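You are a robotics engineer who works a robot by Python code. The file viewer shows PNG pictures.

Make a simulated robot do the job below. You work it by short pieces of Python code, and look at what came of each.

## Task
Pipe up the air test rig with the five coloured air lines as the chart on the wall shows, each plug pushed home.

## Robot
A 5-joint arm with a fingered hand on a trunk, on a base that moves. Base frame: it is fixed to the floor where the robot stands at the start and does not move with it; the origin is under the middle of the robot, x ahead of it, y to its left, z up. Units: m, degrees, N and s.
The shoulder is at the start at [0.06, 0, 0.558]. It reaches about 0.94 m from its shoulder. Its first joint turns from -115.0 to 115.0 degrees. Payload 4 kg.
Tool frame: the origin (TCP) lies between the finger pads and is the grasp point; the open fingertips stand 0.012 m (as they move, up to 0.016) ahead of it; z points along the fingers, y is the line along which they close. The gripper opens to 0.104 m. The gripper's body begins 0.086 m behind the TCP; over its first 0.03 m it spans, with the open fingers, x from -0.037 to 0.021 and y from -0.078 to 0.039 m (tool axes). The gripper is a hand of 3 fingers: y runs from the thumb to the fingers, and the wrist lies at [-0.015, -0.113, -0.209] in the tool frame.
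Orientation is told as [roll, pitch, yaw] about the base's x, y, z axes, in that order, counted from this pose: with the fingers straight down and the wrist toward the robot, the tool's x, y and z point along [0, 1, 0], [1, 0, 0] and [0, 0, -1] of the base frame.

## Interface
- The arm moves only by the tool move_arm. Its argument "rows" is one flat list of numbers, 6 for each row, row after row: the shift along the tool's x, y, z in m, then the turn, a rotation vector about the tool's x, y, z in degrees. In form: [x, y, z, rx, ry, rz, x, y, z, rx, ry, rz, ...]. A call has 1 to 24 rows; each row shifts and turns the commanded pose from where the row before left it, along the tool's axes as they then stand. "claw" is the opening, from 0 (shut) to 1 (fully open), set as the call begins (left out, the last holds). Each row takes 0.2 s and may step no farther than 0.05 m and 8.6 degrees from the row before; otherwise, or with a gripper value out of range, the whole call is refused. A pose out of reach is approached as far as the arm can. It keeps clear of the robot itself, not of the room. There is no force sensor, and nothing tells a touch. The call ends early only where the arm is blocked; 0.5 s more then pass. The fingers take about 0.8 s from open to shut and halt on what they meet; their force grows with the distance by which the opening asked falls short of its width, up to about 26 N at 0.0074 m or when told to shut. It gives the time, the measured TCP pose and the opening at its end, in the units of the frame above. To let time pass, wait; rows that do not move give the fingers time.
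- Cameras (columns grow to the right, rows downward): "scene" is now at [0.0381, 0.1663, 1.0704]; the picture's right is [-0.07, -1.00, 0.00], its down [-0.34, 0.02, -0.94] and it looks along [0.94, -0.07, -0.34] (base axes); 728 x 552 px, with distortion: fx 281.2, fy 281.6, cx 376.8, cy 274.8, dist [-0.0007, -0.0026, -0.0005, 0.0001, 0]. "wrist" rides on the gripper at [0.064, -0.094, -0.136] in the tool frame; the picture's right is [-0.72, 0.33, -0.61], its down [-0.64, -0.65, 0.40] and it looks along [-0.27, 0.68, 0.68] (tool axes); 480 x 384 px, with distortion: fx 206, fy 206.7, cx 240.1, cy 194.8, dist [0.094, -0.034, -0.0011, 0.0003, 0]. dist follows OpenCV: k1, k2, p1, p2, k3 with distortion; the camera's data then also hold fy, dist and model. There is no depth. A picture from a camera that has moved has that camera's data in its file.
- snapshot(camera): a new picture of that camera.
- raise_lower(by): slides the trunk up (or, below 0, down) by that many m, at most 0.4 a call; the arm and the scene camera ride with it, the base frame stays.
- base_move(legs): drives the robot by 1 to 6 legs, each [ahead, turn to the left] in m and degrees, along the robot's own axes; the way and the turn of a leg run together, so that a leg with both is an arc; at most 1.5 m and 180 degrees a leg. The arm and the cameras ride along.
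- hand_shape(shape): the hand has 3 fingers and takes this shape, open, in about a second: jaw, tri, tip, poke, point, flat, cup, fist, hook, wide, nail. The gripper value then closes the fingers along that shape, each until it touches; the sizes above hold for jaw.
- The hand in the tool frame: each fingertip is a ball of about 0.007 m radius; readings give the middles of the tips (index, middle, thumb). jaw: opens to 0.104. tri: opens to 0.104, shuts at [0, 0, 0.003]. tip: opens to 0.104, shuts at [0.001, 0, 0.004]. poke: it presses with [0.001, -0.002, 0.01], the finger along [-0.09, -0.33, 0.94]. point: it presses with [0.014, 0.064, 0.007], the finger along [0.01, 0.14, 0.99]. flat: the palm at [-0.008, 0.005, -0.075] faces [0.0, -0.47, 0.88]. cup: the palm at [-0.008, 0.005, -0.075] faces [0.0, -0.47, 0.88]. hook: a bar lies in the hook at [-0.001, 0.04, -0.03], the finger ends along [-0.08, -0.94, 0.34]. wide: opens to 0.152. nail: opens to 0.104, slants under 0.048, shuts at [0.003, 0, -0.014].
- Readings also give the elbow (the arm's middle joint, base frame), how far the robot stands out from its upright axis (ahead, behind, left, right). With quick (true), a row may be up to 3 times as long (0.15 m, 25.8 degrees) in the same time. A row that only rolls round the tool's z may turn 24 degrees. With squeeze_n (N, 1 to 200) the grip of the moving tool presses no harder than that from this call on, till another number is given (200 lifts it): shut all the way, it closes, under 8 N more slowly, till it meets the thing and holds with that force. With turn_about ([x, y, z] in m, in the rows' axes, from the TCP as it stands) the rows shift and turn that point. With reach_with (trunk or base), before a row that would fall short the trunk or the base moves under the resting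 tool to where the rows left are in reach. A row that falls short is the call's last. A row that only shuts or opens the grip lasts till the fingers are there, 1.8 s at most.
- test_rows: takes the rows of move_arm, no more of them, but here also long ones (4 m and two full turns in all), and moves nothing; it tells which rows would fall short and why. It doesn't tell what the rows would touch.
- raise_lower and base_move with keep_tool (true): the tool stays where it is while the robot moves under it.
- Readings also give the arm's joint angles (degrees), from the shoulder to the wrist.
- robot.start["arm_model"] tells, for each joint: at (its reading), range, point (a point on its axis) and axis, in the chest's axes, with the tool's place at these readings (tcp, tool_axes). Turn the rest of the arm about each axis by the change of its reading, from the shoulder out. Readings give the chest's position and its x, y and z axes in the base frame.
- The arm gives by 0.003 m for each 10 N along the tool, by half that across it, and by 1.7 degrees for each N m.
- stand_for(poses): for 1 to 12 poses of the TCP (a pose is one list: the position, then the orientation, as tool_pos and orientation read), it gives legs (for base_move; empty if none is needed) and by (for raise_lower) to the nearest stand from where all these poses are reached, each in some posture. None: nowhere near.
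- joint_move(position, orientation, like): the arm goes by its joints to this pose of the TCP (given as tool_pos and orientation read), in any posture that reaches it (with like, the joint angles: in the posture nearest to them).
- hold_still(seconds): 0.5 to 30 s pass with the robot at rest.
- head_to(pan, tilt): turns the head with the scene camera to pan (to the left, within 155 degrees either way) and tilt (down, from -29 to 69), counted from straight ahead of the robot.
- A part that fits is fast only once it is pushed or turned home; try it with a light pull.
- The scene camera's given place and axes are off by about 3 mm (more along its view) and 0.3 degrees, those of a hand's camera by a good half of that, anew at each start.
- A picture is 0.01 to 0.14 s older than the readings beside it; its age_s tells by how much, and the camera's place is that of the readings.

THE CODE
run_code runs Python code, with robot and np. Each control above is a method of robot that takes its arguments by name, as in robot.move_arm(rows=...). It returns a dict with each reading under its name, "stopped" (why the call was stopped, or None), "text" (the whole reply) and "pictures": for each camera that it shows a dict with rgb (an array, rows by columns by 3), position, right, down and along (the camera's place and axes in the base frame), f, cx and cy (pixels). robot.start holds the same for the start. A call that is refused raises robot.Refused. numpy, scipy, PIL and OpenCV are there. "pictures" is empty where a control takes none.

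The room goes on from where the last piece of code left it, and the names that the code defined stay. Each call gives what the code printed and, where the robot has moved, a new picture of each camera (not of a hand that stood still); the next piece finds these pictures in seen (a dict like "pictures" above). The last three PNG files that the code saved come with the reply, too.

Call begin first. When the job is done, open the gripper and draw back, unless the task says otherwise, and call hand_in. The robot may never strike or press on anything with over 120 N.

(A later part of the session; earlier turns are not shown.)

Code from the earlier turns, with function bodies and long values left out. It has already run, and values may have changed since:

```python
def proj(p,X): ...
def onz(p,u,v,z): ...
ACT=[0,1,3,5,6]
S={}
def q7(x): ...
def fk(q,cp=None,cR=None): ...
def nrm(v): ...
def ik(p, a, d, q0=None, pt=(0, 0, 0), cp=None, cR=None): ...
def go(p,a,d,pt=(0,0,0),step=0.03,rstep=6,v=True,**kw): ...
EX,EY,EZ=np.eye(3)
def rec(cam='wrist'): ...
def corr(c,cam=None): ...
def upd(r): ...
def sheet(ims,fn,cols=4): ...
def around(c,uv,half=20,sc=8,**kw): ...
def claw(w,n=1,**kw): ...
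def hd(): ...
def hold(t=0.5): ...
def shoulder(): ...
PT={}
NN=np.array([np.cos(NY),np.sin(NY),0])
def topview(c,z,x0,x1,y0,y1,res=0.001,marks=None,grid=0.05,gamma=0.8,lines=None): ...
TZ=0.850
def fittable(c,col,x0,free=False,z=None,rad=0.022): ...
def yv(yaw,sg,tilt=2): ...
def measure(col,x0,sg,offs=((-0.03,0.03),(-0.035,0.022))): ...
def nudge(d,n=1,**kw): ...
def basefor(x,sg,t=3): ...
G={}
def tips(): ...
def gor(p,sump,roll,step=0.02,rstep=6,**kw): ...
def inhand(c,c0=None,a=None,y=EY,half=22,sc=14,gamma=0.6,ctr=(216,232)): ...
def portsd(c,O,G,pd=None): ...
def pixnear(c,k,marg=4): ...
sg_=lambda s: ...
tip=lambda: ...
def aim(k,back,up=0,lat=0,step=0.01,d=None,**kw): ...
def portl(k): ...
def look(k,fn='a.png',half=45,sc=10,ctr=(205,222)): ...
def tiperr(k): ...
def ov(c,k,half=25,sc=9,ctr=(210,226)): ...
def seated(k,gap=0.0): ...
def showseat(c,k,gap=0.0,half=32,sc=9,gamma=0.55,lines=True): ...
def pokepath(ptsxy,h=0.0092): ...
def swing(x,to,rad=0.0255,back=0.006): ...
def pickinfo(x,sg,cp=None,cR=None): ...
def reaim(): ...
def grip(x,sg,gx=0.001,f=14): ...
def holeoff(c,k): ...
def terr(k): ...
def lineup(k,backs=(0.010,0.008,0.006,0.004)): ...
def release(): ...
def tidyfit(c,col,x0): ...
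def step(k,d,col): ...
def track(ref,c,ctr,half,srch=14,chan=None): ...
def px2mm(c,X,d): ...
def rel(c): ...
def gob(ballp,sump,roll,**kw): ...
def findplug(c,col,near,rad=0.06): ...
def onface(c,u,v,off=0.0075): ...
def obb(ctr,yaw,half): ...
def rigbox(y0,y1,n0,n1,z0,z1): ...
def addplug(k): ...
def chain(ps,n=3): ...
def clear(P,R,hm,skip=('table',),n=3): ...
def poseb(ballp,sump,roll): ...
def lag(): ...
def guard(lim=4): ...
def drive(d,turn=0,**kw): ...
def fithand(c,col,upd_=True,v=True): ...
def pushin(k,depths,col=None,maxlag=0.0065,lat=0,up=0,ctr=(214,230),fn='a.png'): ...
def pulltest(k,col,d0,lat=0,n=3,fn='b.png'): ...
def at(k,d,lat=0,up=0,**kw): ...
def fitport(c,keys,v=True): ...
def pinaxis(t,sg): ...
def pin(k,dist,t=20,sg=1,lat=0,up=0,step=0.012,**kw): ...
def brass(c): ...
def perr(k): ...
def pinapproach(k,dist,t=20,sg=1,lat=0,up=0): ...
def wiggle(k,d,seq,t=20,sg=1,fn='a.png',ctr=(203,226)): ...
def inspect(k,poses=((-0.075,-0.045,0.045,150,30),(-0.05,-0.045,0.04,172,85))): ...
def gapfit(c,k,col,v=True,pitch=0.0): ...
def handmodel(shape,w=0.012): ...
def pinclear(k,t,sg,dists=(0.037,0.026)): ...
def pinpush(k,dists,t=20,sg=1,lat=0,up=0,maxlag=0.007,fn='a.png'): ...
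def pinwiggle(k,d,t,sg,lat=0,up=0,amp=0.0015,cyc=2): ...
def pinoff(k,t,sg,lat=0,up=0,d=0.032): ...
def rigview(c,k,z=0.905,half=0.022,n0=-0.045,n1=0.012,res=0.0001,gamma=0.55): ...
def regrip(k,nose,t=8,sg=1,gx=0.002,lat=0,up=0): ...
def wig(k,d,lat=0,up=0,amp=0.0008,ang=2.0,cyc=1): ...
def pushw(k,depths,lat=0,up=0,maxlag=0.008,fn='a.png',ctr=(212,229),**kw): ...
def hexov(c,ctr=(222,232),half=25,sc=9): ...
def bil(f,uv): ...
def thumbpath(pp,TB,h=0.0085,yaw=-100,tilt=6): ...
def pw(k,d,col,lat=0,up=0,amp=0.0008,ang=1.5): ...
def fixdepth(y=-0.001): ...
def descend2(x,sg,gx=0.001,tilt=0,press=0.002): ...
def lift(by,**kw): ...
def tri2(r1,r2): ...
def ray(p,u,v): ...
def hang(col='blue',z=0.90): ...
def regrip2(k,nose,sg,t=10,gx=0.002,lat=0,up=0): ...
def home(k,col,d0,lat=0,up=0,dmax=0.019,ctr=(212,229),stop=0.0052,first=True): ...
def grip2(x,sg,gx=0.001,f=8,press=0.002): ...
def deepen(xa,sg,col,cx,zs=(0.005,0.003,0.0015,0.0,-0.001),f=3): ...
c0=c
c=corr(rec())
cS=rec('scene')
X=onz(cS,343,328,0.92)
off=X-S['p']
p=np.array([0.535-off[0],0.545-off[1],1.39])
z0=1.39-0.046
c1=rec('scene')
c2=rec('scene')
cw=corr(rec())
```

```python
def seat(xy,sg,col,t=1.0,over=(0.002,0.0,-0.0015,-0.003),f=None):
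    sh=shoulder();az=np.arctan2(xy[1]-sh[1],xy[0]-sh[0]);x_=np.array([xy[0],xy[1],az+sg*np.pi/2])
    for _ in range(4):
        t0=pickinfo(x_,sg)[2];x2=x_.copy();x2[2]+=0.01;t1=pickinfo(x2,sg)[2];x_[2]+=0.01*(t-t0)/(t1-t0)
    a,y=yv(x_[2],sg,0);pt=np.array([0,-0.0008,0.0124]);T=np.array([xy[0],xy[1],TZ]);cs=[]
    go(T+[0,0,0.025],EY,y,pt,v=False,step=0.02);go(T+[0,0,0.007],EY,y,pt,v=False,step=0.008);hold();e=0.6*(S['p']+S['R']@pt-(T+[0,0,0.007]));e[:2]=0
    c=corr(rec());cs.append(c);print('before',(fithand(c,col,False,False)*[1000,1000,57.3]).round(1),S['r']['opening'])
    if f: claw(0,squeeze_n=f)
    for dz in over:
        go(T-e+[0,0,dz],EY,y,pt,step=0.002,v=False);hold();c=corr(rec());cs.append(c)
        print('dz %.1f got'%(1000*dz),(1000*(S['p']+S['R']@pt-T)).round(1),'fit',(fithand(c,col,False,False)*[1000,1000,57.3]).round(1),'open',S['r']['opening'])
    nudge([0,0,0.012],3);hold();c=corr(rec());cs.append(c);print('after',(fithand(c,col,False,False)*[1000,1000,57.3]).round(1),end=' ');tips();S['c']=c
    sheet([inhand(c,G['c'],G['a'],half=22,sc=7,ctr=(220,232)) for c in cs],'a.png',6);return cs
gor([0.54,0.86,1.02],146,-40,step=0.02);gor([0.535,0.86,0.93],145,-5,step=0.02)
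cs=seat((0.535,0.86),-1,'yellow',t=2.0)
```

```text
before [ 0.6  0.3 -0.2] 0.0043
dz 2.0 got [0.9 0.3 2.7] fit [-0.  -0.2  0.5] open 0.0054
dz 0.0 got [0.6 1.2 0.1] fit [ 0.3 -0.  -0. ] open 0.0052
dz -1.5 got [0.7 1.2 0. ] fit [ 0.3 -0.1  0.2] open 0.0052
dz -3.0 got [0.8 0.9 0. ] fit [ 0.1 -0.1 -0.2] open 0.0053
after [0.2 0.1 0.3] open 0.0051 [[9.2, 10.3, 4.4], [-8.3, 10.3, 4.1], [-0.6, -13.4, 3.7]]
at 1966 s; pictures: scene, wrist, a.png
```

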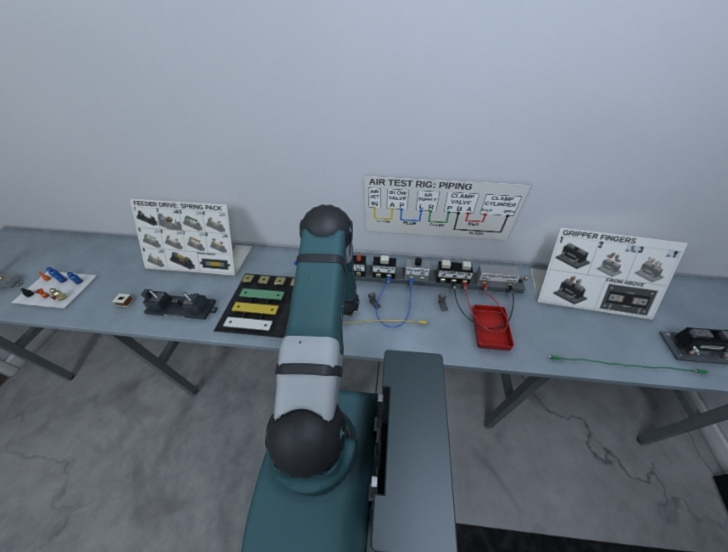

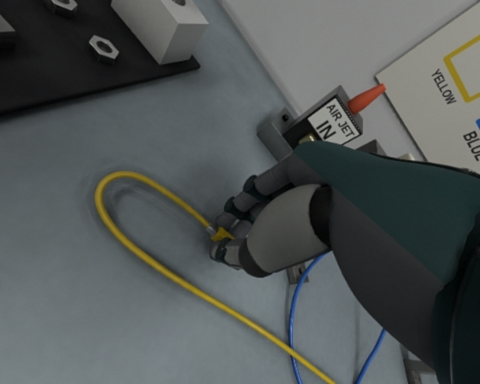

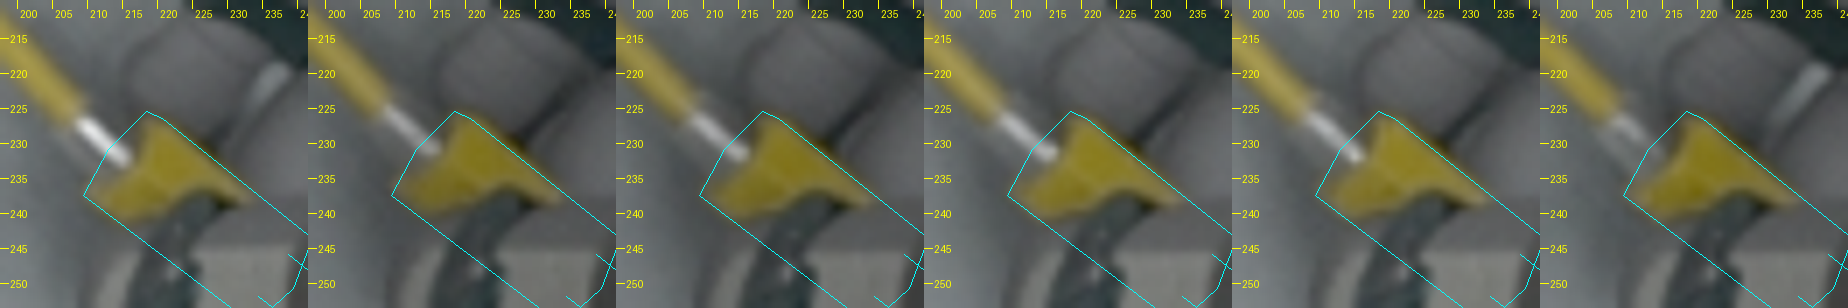

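```python
G['c']=np.array([-0.0022,-0.0011,0.0063]);G['a']=nrm(np.array([-1,0.005,0.015]));k='IN'
q,e=ik(PT[k]+NN*0.006,G['a'],NN,q7([90,65,60,50,-90]),tip());print(q[ACT],e,clear(*fk(q)[:2],handmodel('tri',0.01),skip=(),n=5))
gor([0.56,0.865,0.93],152,-25,step=0.02);gor([0.62,0.865,0.95],172,-70,step=0.02)
aim(k,0.025,0.02);aim(k,0.013,0.003)
def lineup2(k,ref,bs=(0.010,0.008,0.006,0.005,0.004)):
    b=np.zeros(3);es=[];cs=[]
    for bk in bs:
        aim(k,bk+b[0],-b[2],-b[1],step=0.008,v=False);m,cm=terr(k);es.append(m-cm);b=np.mean(es,0);cs.append(S['c'])
    print((1000*np.array(es)).round(1).tolist(),b);G['b']=b;tips()
    sheet([around(c,proj(c,PT[ref]),16,10,gamma=0.6,lines=[proj(c,l) for l in portl(ref)]) for c in cs]+[hexov(cs[-1],half=16,sc=10,ctr=(219,233))],'a.png',6)
lineup2(k,'bA');print(fithand(S['c'],'yellow',False))
```

```text
[ 84.0996  85.6477  33.0508  60.0965 -83.2702] 1.1130746110661834e-12 [('portIN', 3.1), ('blocks', 7.8), ('buttons', 16.9), ('rail', 20.2), ('table', 41.8)]
go err mm [ 1.6005  0.2671 -1.135 ] deg 0.09 q [ 84.   74.2  53.4  51.3 -83. ] open 0.0051
go err mm [-1.0865  0.5106  0.065 ] deg 0.09 q [ 84.   79.2  46.   53.6 -83. ] open 0.0046
[[1.2, -0.4, 0.4], [2.4, -0.5, 0.7], [1.7, -1.7, 0.4], [1.0, -1.2, 0.2], [1.2, -0.7, 1.2]] [ 0.0015 -0.0009  0.0006]
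open 0.0061 [[7.5, 9.9, 4.4], [-8.3, 10.3, 4.1], [0.3, -13.1, 3.3]]
in hand: along -1.1 lat -0.1 turn 1.5 [-0.0011 -0.001   0.0062] [-0.9994 -0.0176  0.0294]
[-0.0011 -0.0001  0.0268]
at 1979 s; pictures: scene, wrist, a.png
```

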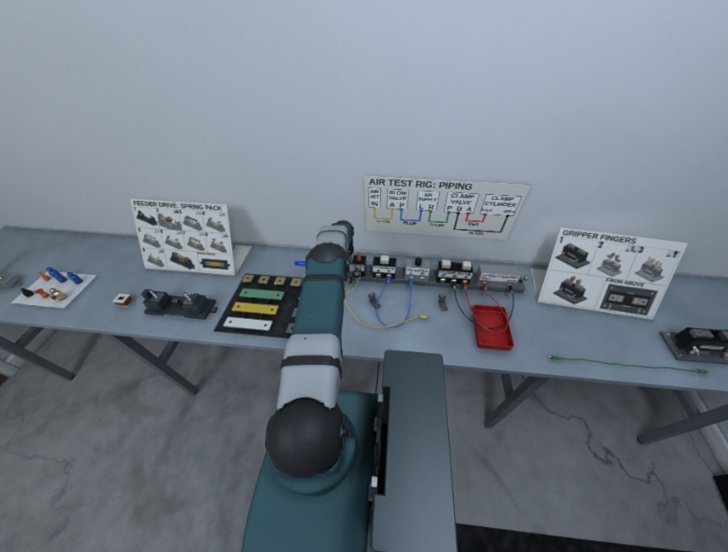

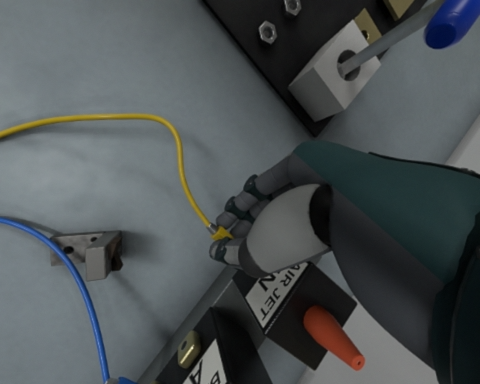

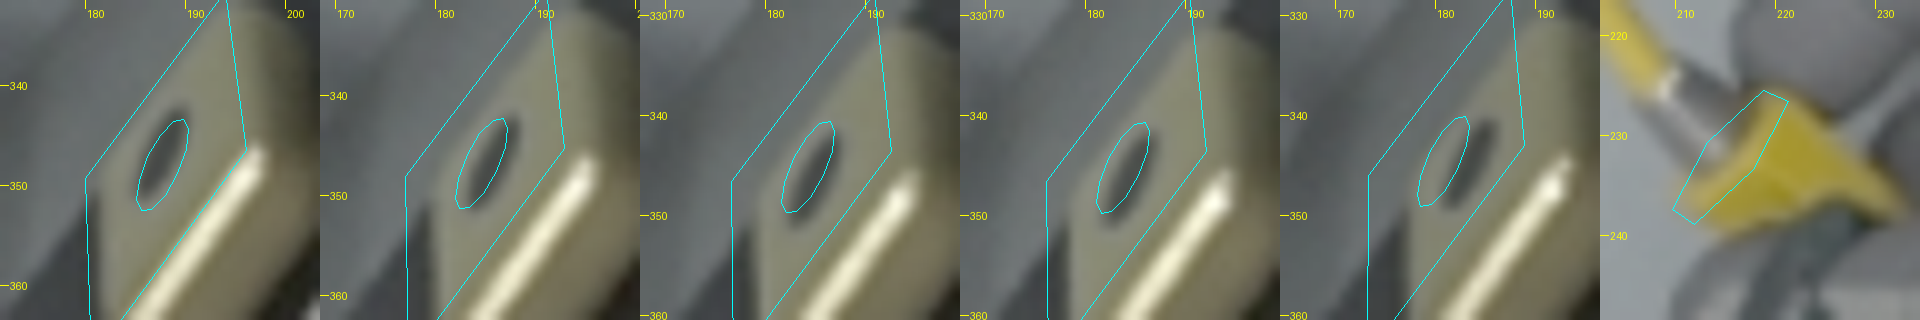

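```python
def feed(k,col,depths,lat=0,up=0,x0=None,ctr=(219,233),tol=0.0011):
    cs=[];x0=fithand(S['c'],col,False,False) if x0 is None else x0;o0=S['r']['opening']
    for d in depths:
        at(k,d,lat,up);m,cm=terr(k);cs.append(S['c'])
        try: x_=fithand(S['c'],col,False,False)-x0
        except Exception: print('lost');break
        print('want %.1f'%(1000*d),'got',(1000*m).round(1),'lag %.1f'%(1000*(d-m[0])),'slip %.1f lat %.1f turn %.1f => nose %.1f'%(1000*x_[0],1000*x_[1],np.degrees(x_[2]),1000*(m[0]+x_[0])),'open',S['r']['opening'])
        if abs(x_[1])>tol or abs(x_[2])>np.radians(3.5) or x_[0]<-0.002 or d-m[0]>0.0025: print('stop');break
    sheet([hexov(c,half=16,sc=9,ctr=ctr) for c in cs[-6:]],'a.png',6);return x0
G['a']=nrm(np.array([-1,-0.008,0.022]))
claw(0,squeeze_n=6);at(k,-0.003,0.0002,0.0002);terr(k)
x0=feed(k,'yellow',[-0.001,0.0005,0.002,0.0035,0.005],lat=0.0002,up=0.0002)
```

```text
want -1.0 got [-2.4 -0.  -1.1] lag 1.4 slip 0.8 lat 0.6 turn -1.3 => nose -1.6 open 0.0045
want 0.5 got [ 0.   0.6 -1. ] lag 0.5 slip 0.7 lat 0.5 turn -1.0 => nose 0.7 open 0.0047
want 2.0 got [1.8 1.2 0.6] lag 0.2 slip 0.3 lat 0.6 turn -0.7 => nose 2.0 open 0.0048
want 3.5 got [ 2.3  1.  -0.1] lag 1.2 slip -0.2 lat 0.5 turn -0.7 => nose 2.1 open 0.0052
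want 5.0 got [ 3.8  0.3 -0.5] lag 1.2 slip -0.8 lat 0.5 turn -0.8 => nose 3.0 open 0.0045
at 1987 s; pictures: scene, wrist, a.png
```

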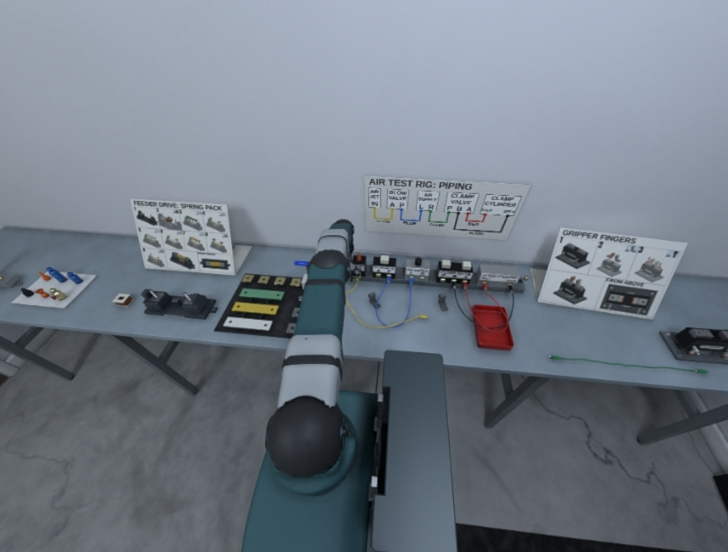

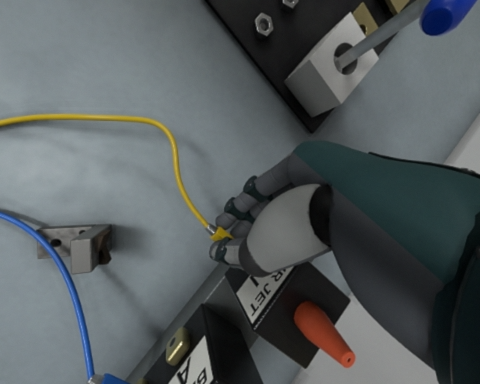

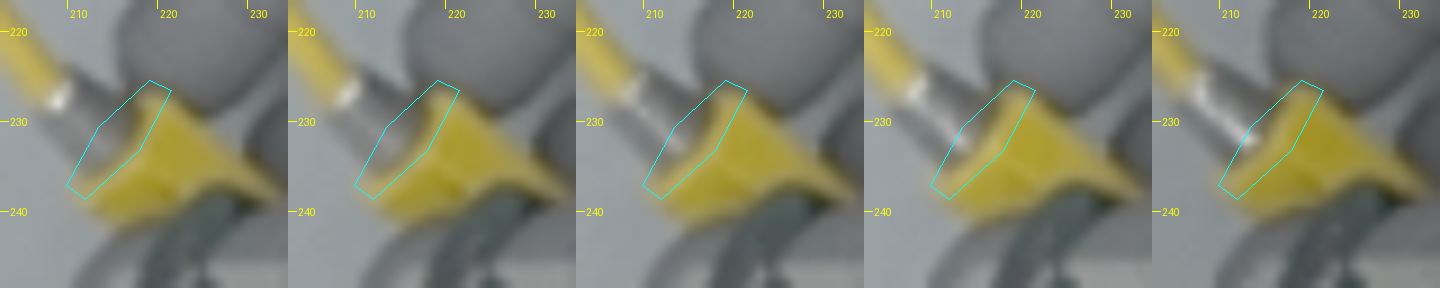

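```python
claw(0,squeeze_n=8);cs=[S['c']]
for d in (0.0055,0.007):
    c,m,x_=pw(k,d,'yellow',lat=0.0003,up=0.0002,amp=0.0005,ang=0.8);cs.append(c)
    if S['r']['opening']<0.0035: break
sheet([rigview(c,k) for c in cs],'a.png',3)
```

```text
want 5.5 got [ 4.5 -0.  -1.5] lag 1.0 slip -0.8 lat 0.4 turn -0.8 => nose 3.6 open 0.0057 [[8.8, 8.3, 3.5], [-9.0, 10.6, 4.1], [-0.2, -13.4, 3.8]]
want 7.0 got [ 6.   0.3 -0.3] lag 1.0 slip -1.6 lat 0.5 turn -0.5 => nose 4.5 open 0.0038 [[7.4, 10.1, 4.4], [-9.0, 10.6, 4.1], [-0.8, -13.0, 3.8]]
at 1994 s; pictures: scene, wrist, a.png
```

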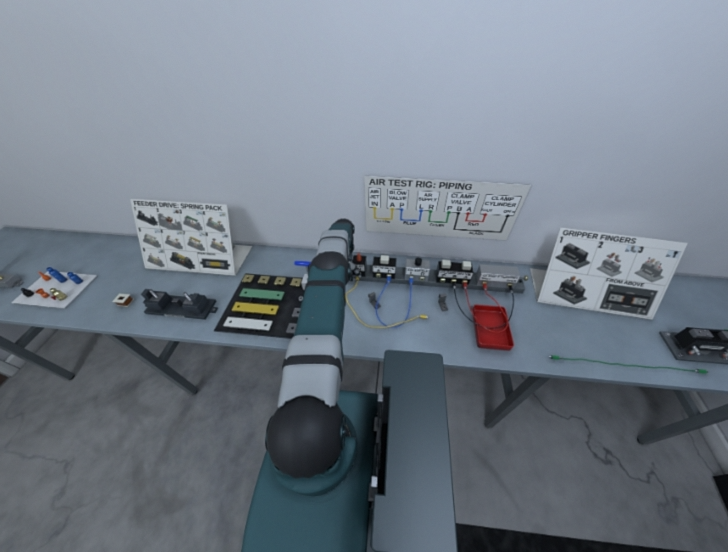

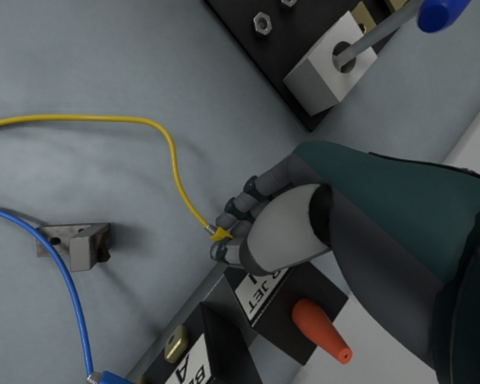

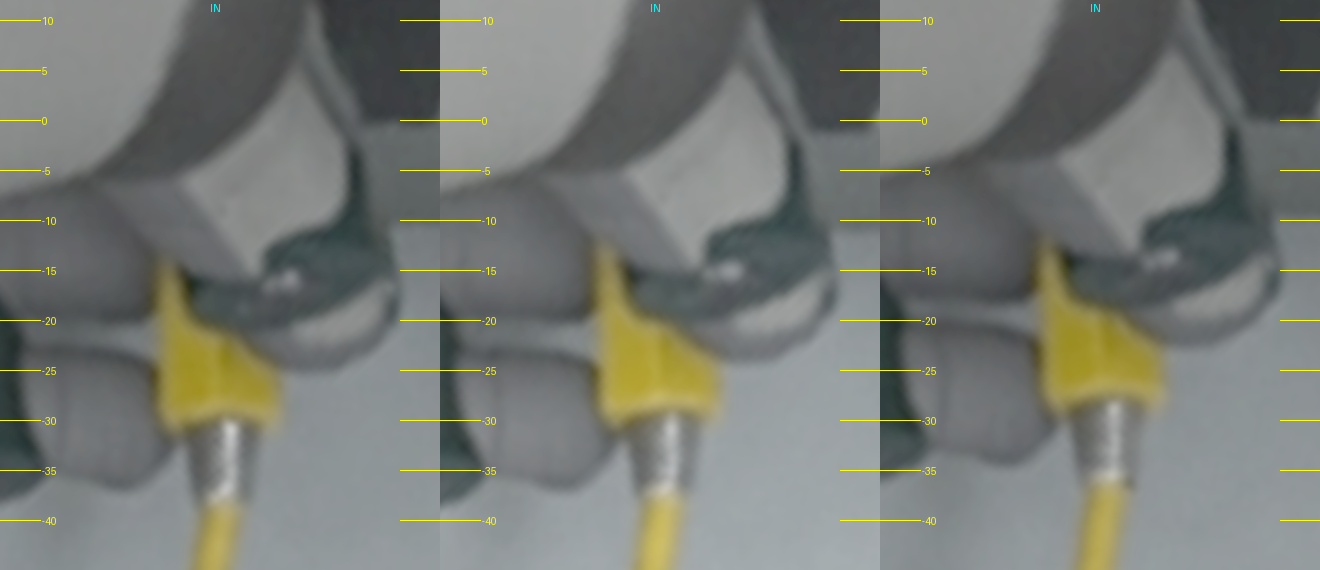

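```python
at(k,0.0063,0.0003,0.0002)
cs=regrip2(k,0.0055,-1,t=9,gx=0.0028,lat=0.0002,up=0.0002)
sheet([hexov(c,half=24) for c in cs]+[rigview(cs[-1],k,res=0.00013)],'a.png',3)
```

```text
hand [ 4.6 -1.2 -0.2]
at 1998 s; pictures: scene, wrist, a.png
```

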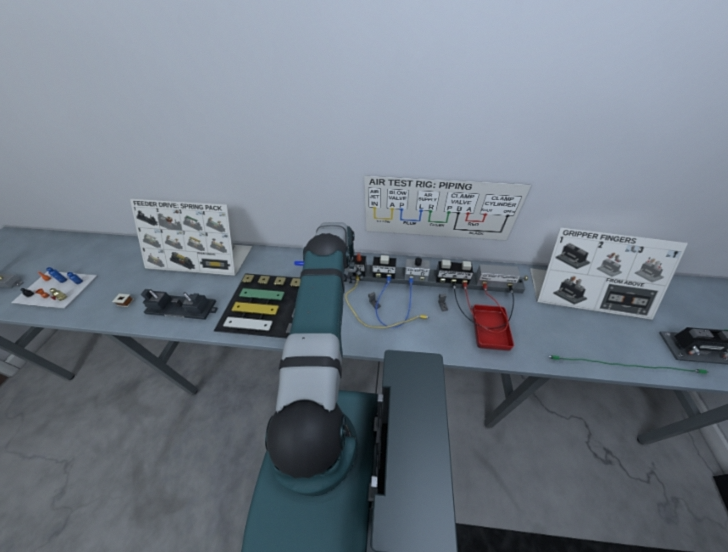

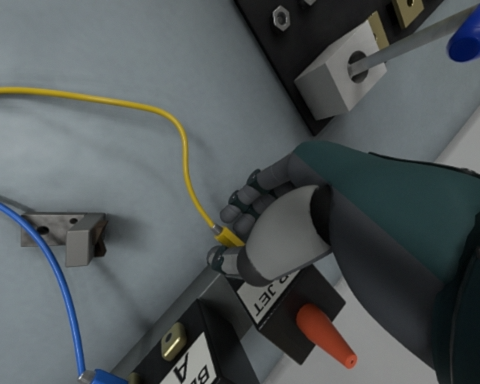

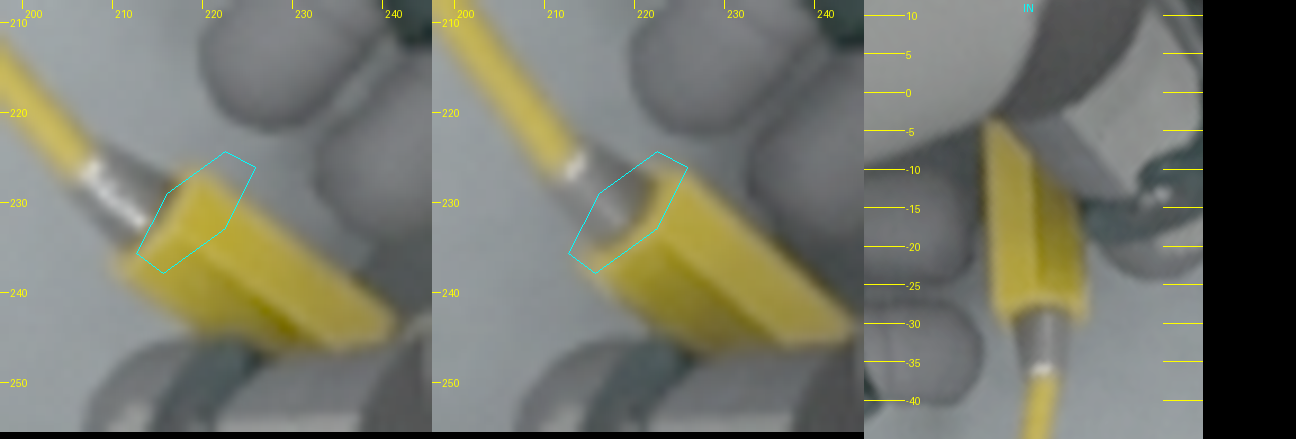

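```python
at(k,0.007,0.0003,0.0002)
dl=home(k,'yellow',0.009,lat=0.0003,up=0.0002,ctr=(222,232))
rigview(S['c'],k).save('b.png')
```

```text
open 0.0063 [[8.9, 8.9, 2.8], [-4.9, 10.2, 3.6], [0.8, -12.3, 2.3]]
want 9.0 got [ 7.4  0.5 -0.4] lag 1.6 slip -3.9 lat -0.5 turn 0.9 => nose 3.5 open 0.0066 [[9.2, 10.6, 3.3], [-6.5, 10.5, 3.2], [1.3, -12.1, 3.0]]
want 11.0 got [ 9.   0.2 -1.7] lag 2.0 slip -5.1 lat -1.0 turn 1.9 => nose 3.9 open 0.0063 [[8.4, 11.5, 3.6], [-6.5, 10.5, 3.2], [1.8, -12.0, 3.1]]
want 13.0 got [ 8.4 -0.4 -1.5] lag 4.6 slip -2.2 lat -1.7 turn 1.3 => nose 6.2 open 0.0073 [[9.1, 10.7, 3.3], [-12.7, 10.1, 4.3], [0.0, -11.1, 2.0]]
want 14.5 got [10.5  0.1 -0.4] lag 4.0 slip -4.8 lat -1.2 turn 2.2 => nose 5.6 open 0.0055 [[8.7, 11.4, 3.3], [-6.1, 9.8, 4.9], [0.6, -11.7, 2.8]]
want 16.0 got [12.  -1.1 -1.7] lag 4.0 slip -4.3 lat -1.0 turn 1.1 => nose 7.7 open 0.0063 [[10.5, 10.2, 3.1], [-6.9, 9.9, 5.1], [0.6, -11.7, 2.8]]
want 17.5 got [12.7 -0.6 -1.2] lag 4.8 slip -4.3 lat -1.0 turn 1.0 => nose 8.4 open 0.0062 [[10.5, 10.2, 3.1], [-6.9, 9.9, 5.1], [1.6, -11.8, 3.0]]
want 19.0 got [11.4 -1.3 -1. ] lag 7.6 slip -2.8 lat -2.0 turn 1.4 => nose 8.6 open 0.0067 [[7.8, 10.1, 3.9], [-10.0, 10.4, 5.2], [-0.5, -11.5, 2.1]]
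at 2027 s; pictures: scene, wrist, a.png, b.png
```

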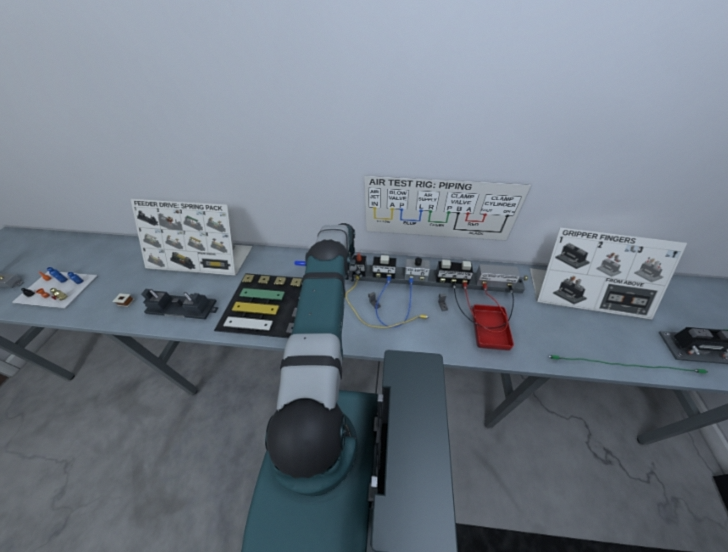

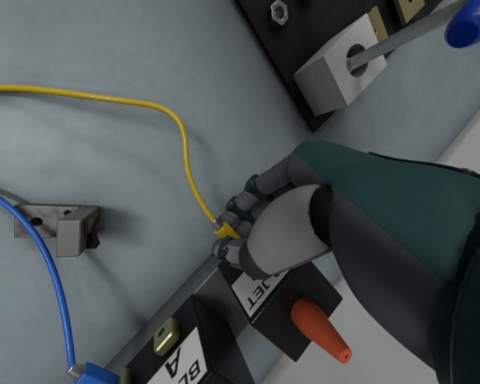

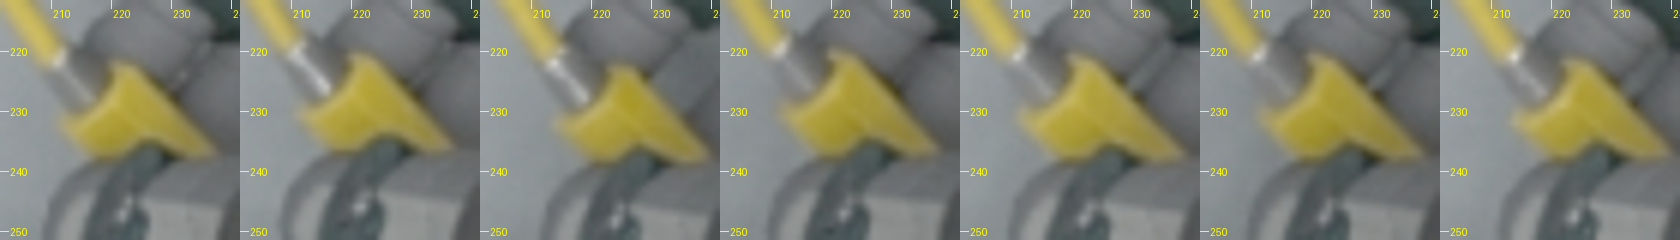

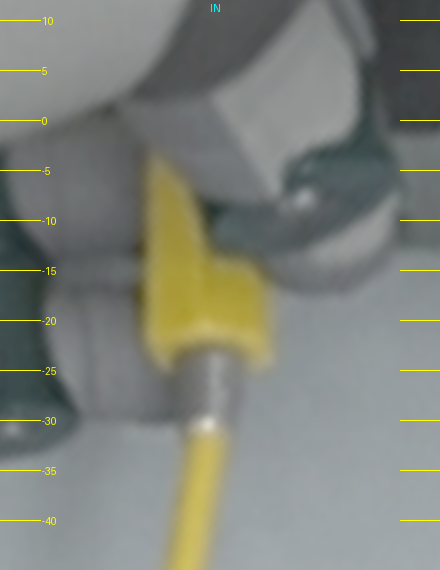

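```python
at(k,0.0135,0.0,-0.0005);hold();release();addplug(k)
gor(PT[k]+[-0.06,0.0,0.06],172,-85);gor([0.58,0.82,1.04],172,-85)
lift(1.099-shoulder()[2],keep_tool=True);gor([0.60,0.80,1.03],172,85,rstep=8)
V=inspect(k,((-0.048,-0.035,0.05,172,85),))
gor([0.58,0.78,1.02],165,60);gor([0.52,0.76,1.0],146,0);drive(-0.2);claw(0.028)
go([0.54,0.55,TZ+0.075],EY,yv(np.radians(-92),-1,0)[1],(0,0,0.005));hold();c=corr(rec())
X=findplug(c,'yellow',(0.54,0.585),0.06);x=fittable(c,'yellow',[X[0],X[1],np.radians(-85)]);print(x,np.degrees(x[2]),basefor(x,-1,1.0))
sheet([rigview(V[0],k),topview(c,TZ+0.006,0.44,0.68,0.48,0.76,0.0004,marks=[x[:2]])],'a.png',2)
```

```text
[0.0291 0.7844 1.0984]
go err mm [-0.2177 -1.3438 -1.094 ] deg 0.14 q [ 99.6  19.4 124.5  -1.3  -4.4] open 0.0298
[ 0.5631  0.5781 -1.6109] -92.29920798777289 (np.float64(0.014662498157906084), (array([ 97.728 ,  31.7886,   0.    , 119.474 ,   0.    ,  -7.6592,  -1.9896]), 3.8302842437596587e-13, np.float64(0.9999999532569096)))
at 2058 s; pictures: scene, wrist, a.png
```

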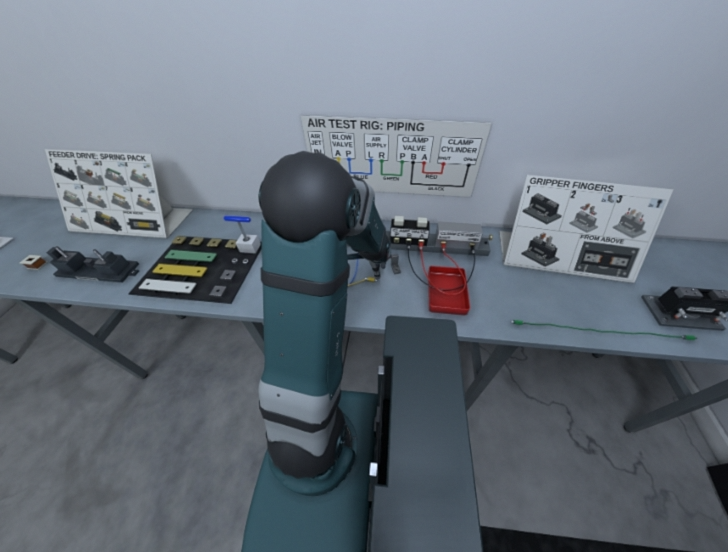

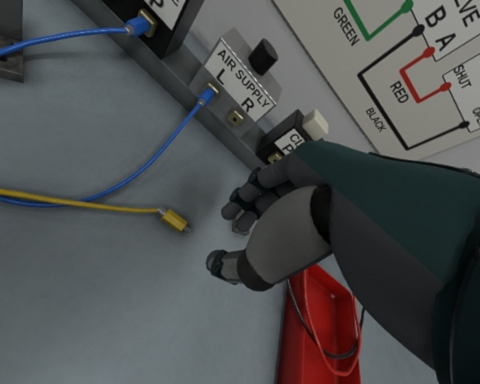

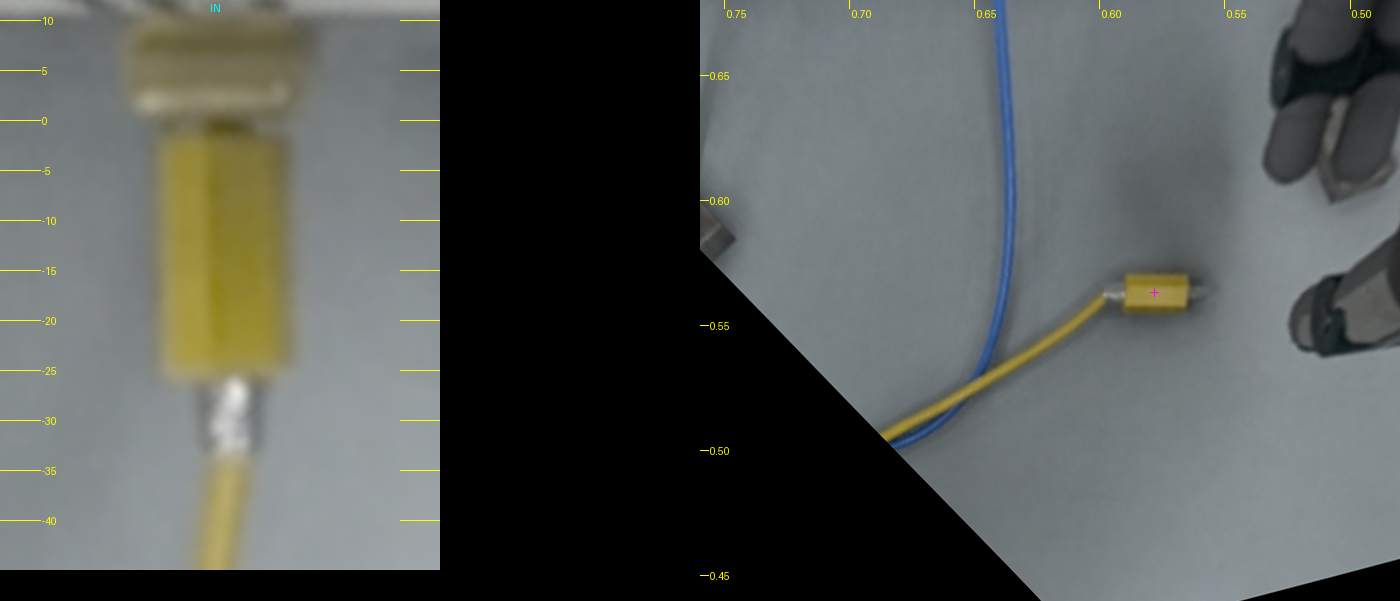

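```python
xY=x.copy()
gor([0.55,0.58,1.02],155,30);drive(0.26);print(shoulder());gor([0.60,0.83,1.02],172,85)
k='IN';gor(PT[k]+[-0.04,-0.03,0.05],172,85)
claw(0.024);regrip(k,0.0088,t=11,sg=1,gx=0.0028,lat=-0.0007);c0=S['c']
hexov(c0,ctr=(214,230),half=24).save('b.png')
dl=home(k,'yellow',0.0105,lat=-0.0006,up=0.0,dmax=0.017)
```

```text
[0.0217 0.8514 1.0975]
[('portIN', 4.2), ('blocks', 7.5), ('portbA', 13.2)]
bias [[0.9, -1.0, 1.7], [0.7, -0.0, -0.5], [1.1, -1.1, -0.8], [0.9, -2.3, -0.3]]
open 0.0047 [[13.1, 6.8, 3.6], [-7.1, 8.0, 3.6], [0.7, -15.3, 1.7]]
want 10.5 got [ 5.5 -2.2 -2.3] lag 5.0 slip 8.9 lat -2.6 turn -1.9 => nose 14.4 open 0.0056 [[12.8, 7.2, 3.8], [-9.4, 6.9, 2.8], [0.6, -13.7, 1.8]]
want 12.5 got [ 6.1 -2.6 -1.3] lag 6.4 slip 8.3 lat -3.9 turn 1.1 => nose 14.4 open 0.0017 [[13.5, 5.9, 5.3], [-14.4, 4.1, 2.3], [2.0, -15.2, 3.5]]
at 2085 s; pictures: scene, wrist, b.png, a.png
```

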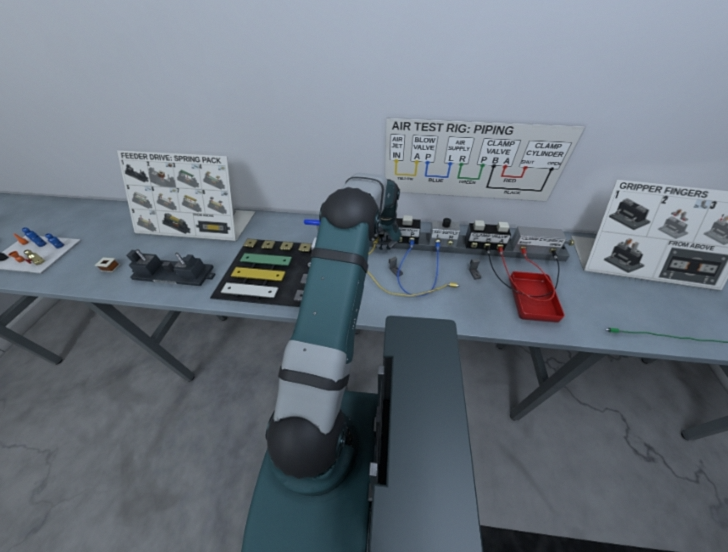

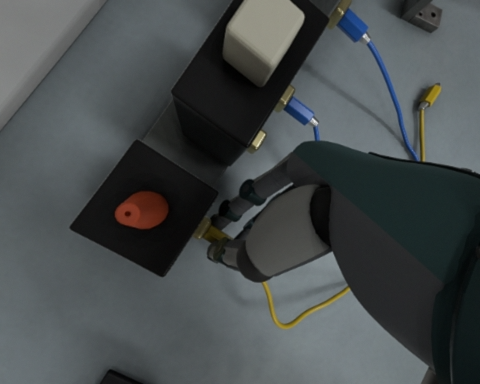

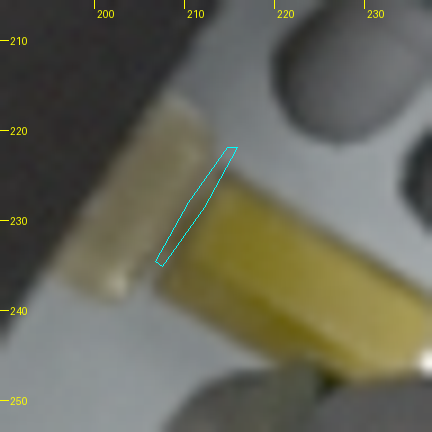

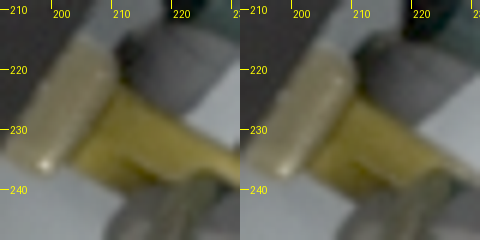

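```python
at(k,0.0075,-0.0015,-0.0005);hold();release()
V=inspect(k,((-0.048,-0.035,0.05,172,85),(-0.048,-0.09,0.05,172,85)))
sheet([rigview(V[0],'IN'),rigview(V[1],'IN'),rigview(V[1],'bP')],'a.png',3)
```

```text
at 2092 s; pictures: scene, wrist, a.png
```

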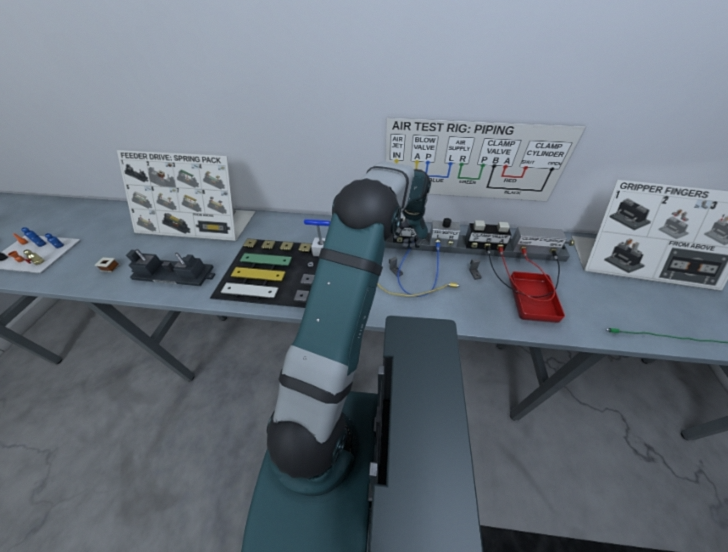

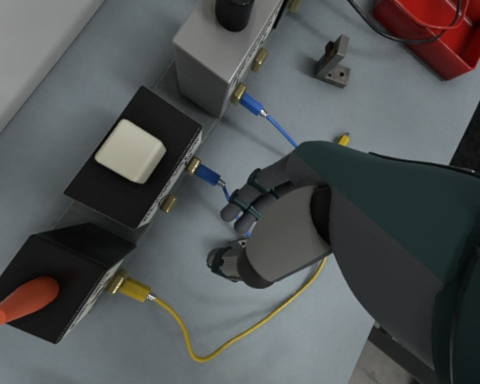

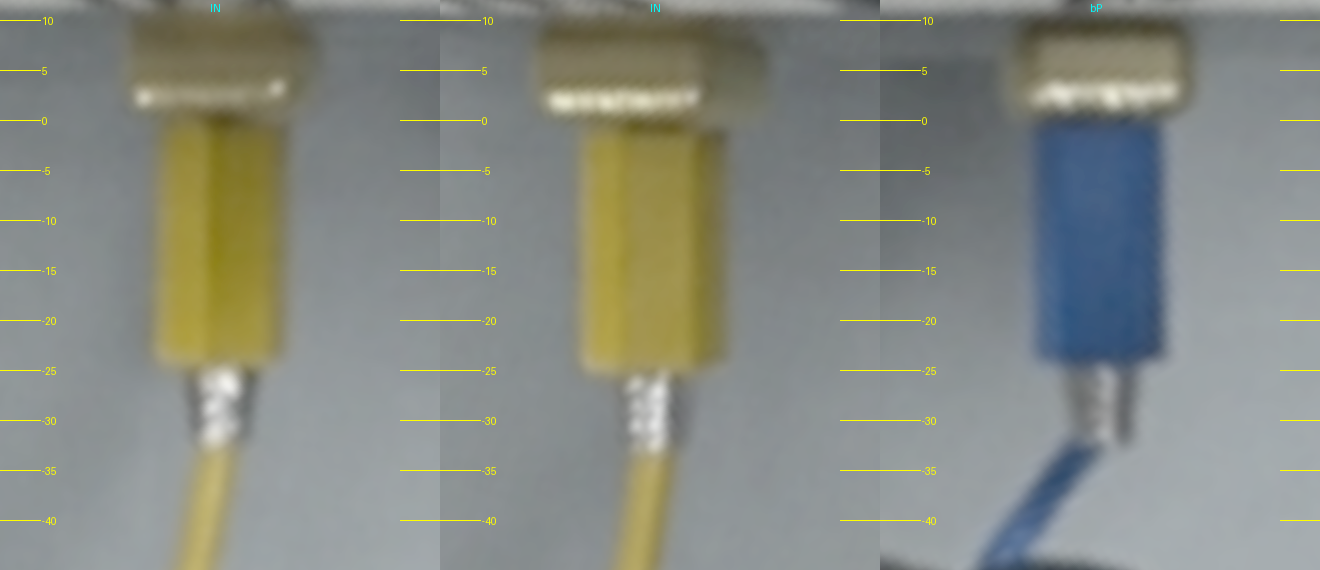

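```python
gor([0.58,0.80,1.02],165,60);gor([0.54,0.82,1.0],146,0)
x=xY;d,info=basefor(x,-1,1.2);print(d,info);drive(d);print(shoulder());claw(0.024)
go([x[0],x[1],TZ+0.075],EY,yv(x[2],-1,0)[1],(0,0,0.005))
q=pickinfo(x,-1)[0];P,R,_=fk(q);print(clear(P+[0,-0.022,0.02],R,handmodel('tri',0.024)),clear(P,R,handmodel('tri',0.024)))
x=measure('yellow',x,-1,offs=((-0.02,0.03),(-0.022,0.022)));print(x,pickinfo(x,-1))
```

```text
-0.25063515390634317 (array([ 98.5459,  31.5574,   0.    , 119.3947,   0.    ,  -7.3269,  -2.3089]), 5.103108423273394e-13, np.float64(1.1999999411210647))
[0.0427 0.5992 1.0988]
go err mm [-0.6174  0.6443  0.5008] deg 0.22 q [ 98.5  22.  120.3   0.4  -1.8] open 0.0253
[('clip2', 32.0), ('clip2f', 41.1), ('plugL', 84.4)] [('clip2', 46.6), ('clip2f', 53.6), ('plugL', 70.4)]
fit [0.5619 0.578 ] -92.5 read err [-0.8 -0.5  1.4]
fit [0.5629 0.5782] -92.9 read err [ 0.3 -1.5  3. ]
[ 0.5624  0.5781 -1.6176] (array([ 98.4298,  31.4029,   0.    , 120.1188,   0.    ,  -7.9086,  -1.4601]), 5.648953158163366e-13, np.float64(0.6933407227555156))
at 2104 s; pictures: scene, wrist, a.png
```

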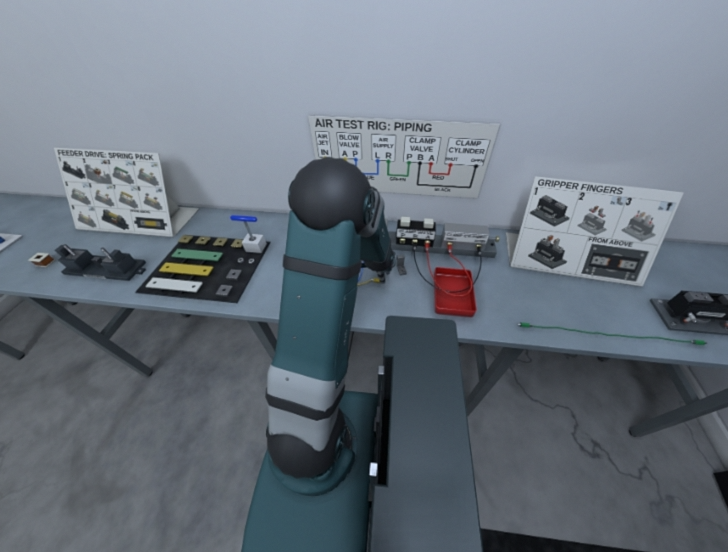

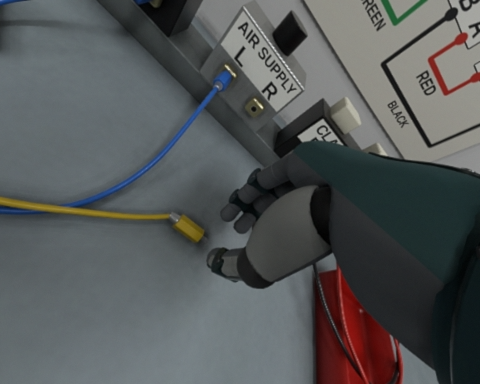

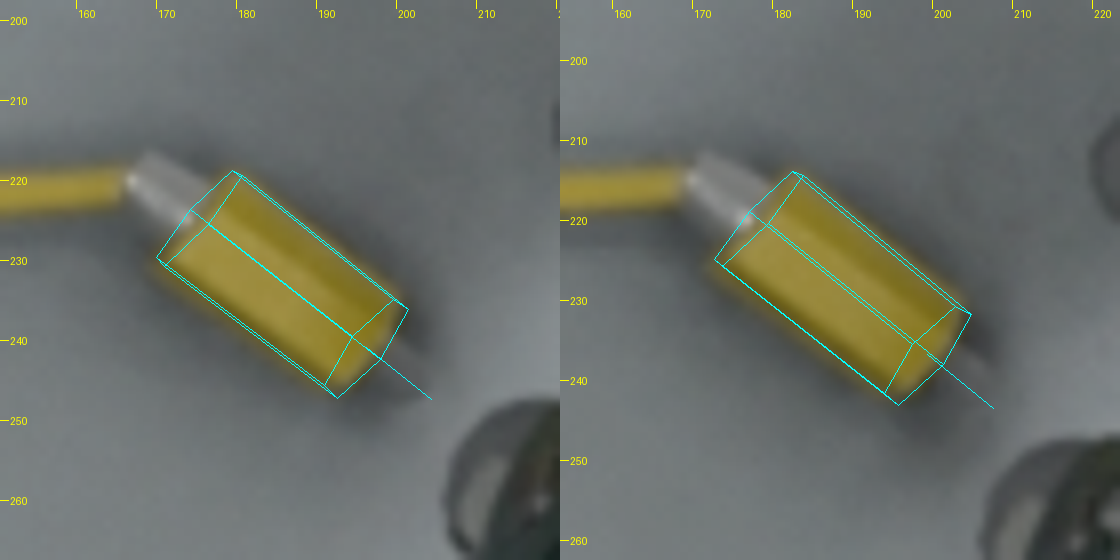

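```python
grip2(x,-1,gx=0.0022,f=6,press=0.0025);print(G,fithand(S['c'],'yellow',False))
```

```text
err [0.7 0.4 1.2]
at [-0.  -0.5 -0.3] t 0.9
open 0.0057 [[8.4, 7.2, 4.4], [-9.7, 9.6, 4.1], [-0.6, -14.1, 3.8]]
in hand: along -0.1 lat 0.4 turn -3.0 [-0.0021 -0.0013  0.0068] [-0.999   0.0436 -0.0123]
{'a': array([-0.9999,  0.    ,  0.0157]), 'c': array([-0.0022, -0.001 ,  0.0065]), 'b': array([ 0.0009, -0.0011,  0.    ]), 'x0': np.float64(-0.0006059348510478258), 'pb': array([-0.0001, -0.0009, -0.0005])} [-0.0001  0.0004 -0.0519]
at 2114 s; pictures: scene, wrist, b.png
```

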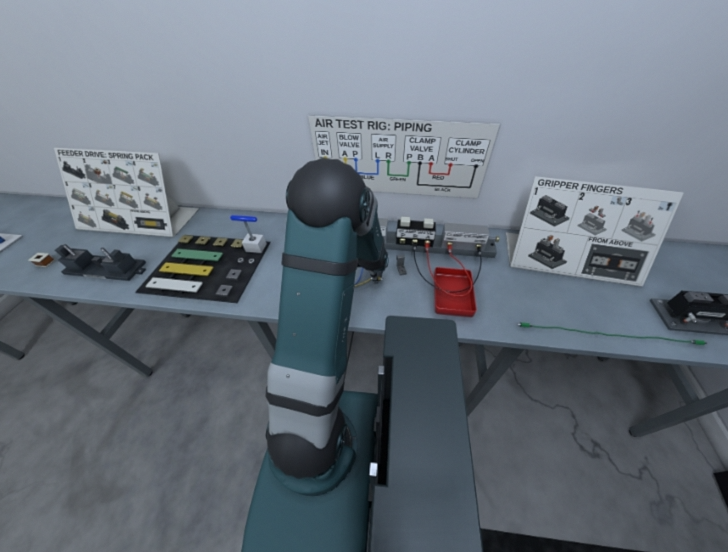

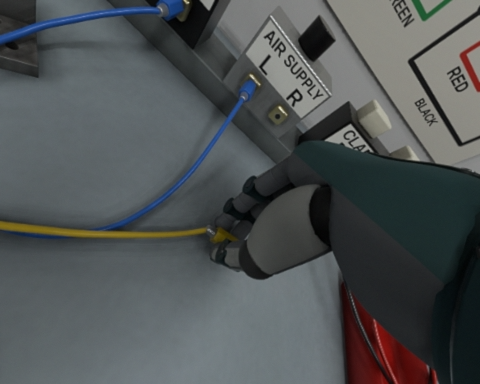

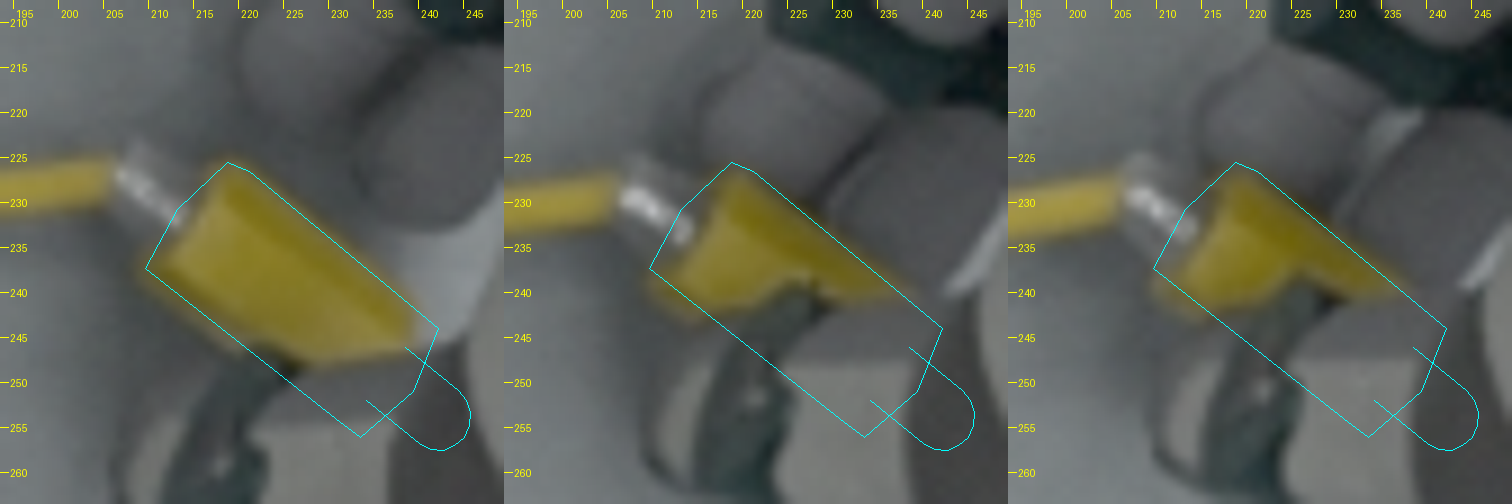

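```python
gor([0.565,0.585,0.94],148,-12,step=0.02);gor([0.58,0.61,0.98],166,-60,step=0.02);drive(0.16);print(shoulder())
gor([0.65,0.772,0.965],177,-88,step=0.02);hold()
k='bA';c=corr(rec());x_=fithand(c,'yellow',False);T_=[]
for i in range(3):
    nudge([0,0,-0.002]);hold();T_.append(S['r']['fingertips'])
print((1000*np.mean(T_,0)).round(1),S['r']['opening'])
sheet([inhand(c,G['c'],G['a'],half=22,sc=10,ctr=(220,232)),hexov(c,half=22,sc=10,ctr=(220,232))],'a.png',2)
```

```text
[0.0281 0.7594 1.0991]
in hand: along -1.0 lat 0.4 turn -3.3 [-0.0012 -0.0013  0.0067] [-0.9987  0.0488 -0.0157]
[[  8.6   9.3   4.1]
 [ -9.7   9.6   4.1]
 [  0.5 -13.4   3.5]] 0.0056
at 2126 s; pictures: scene, wrist, a.png
```

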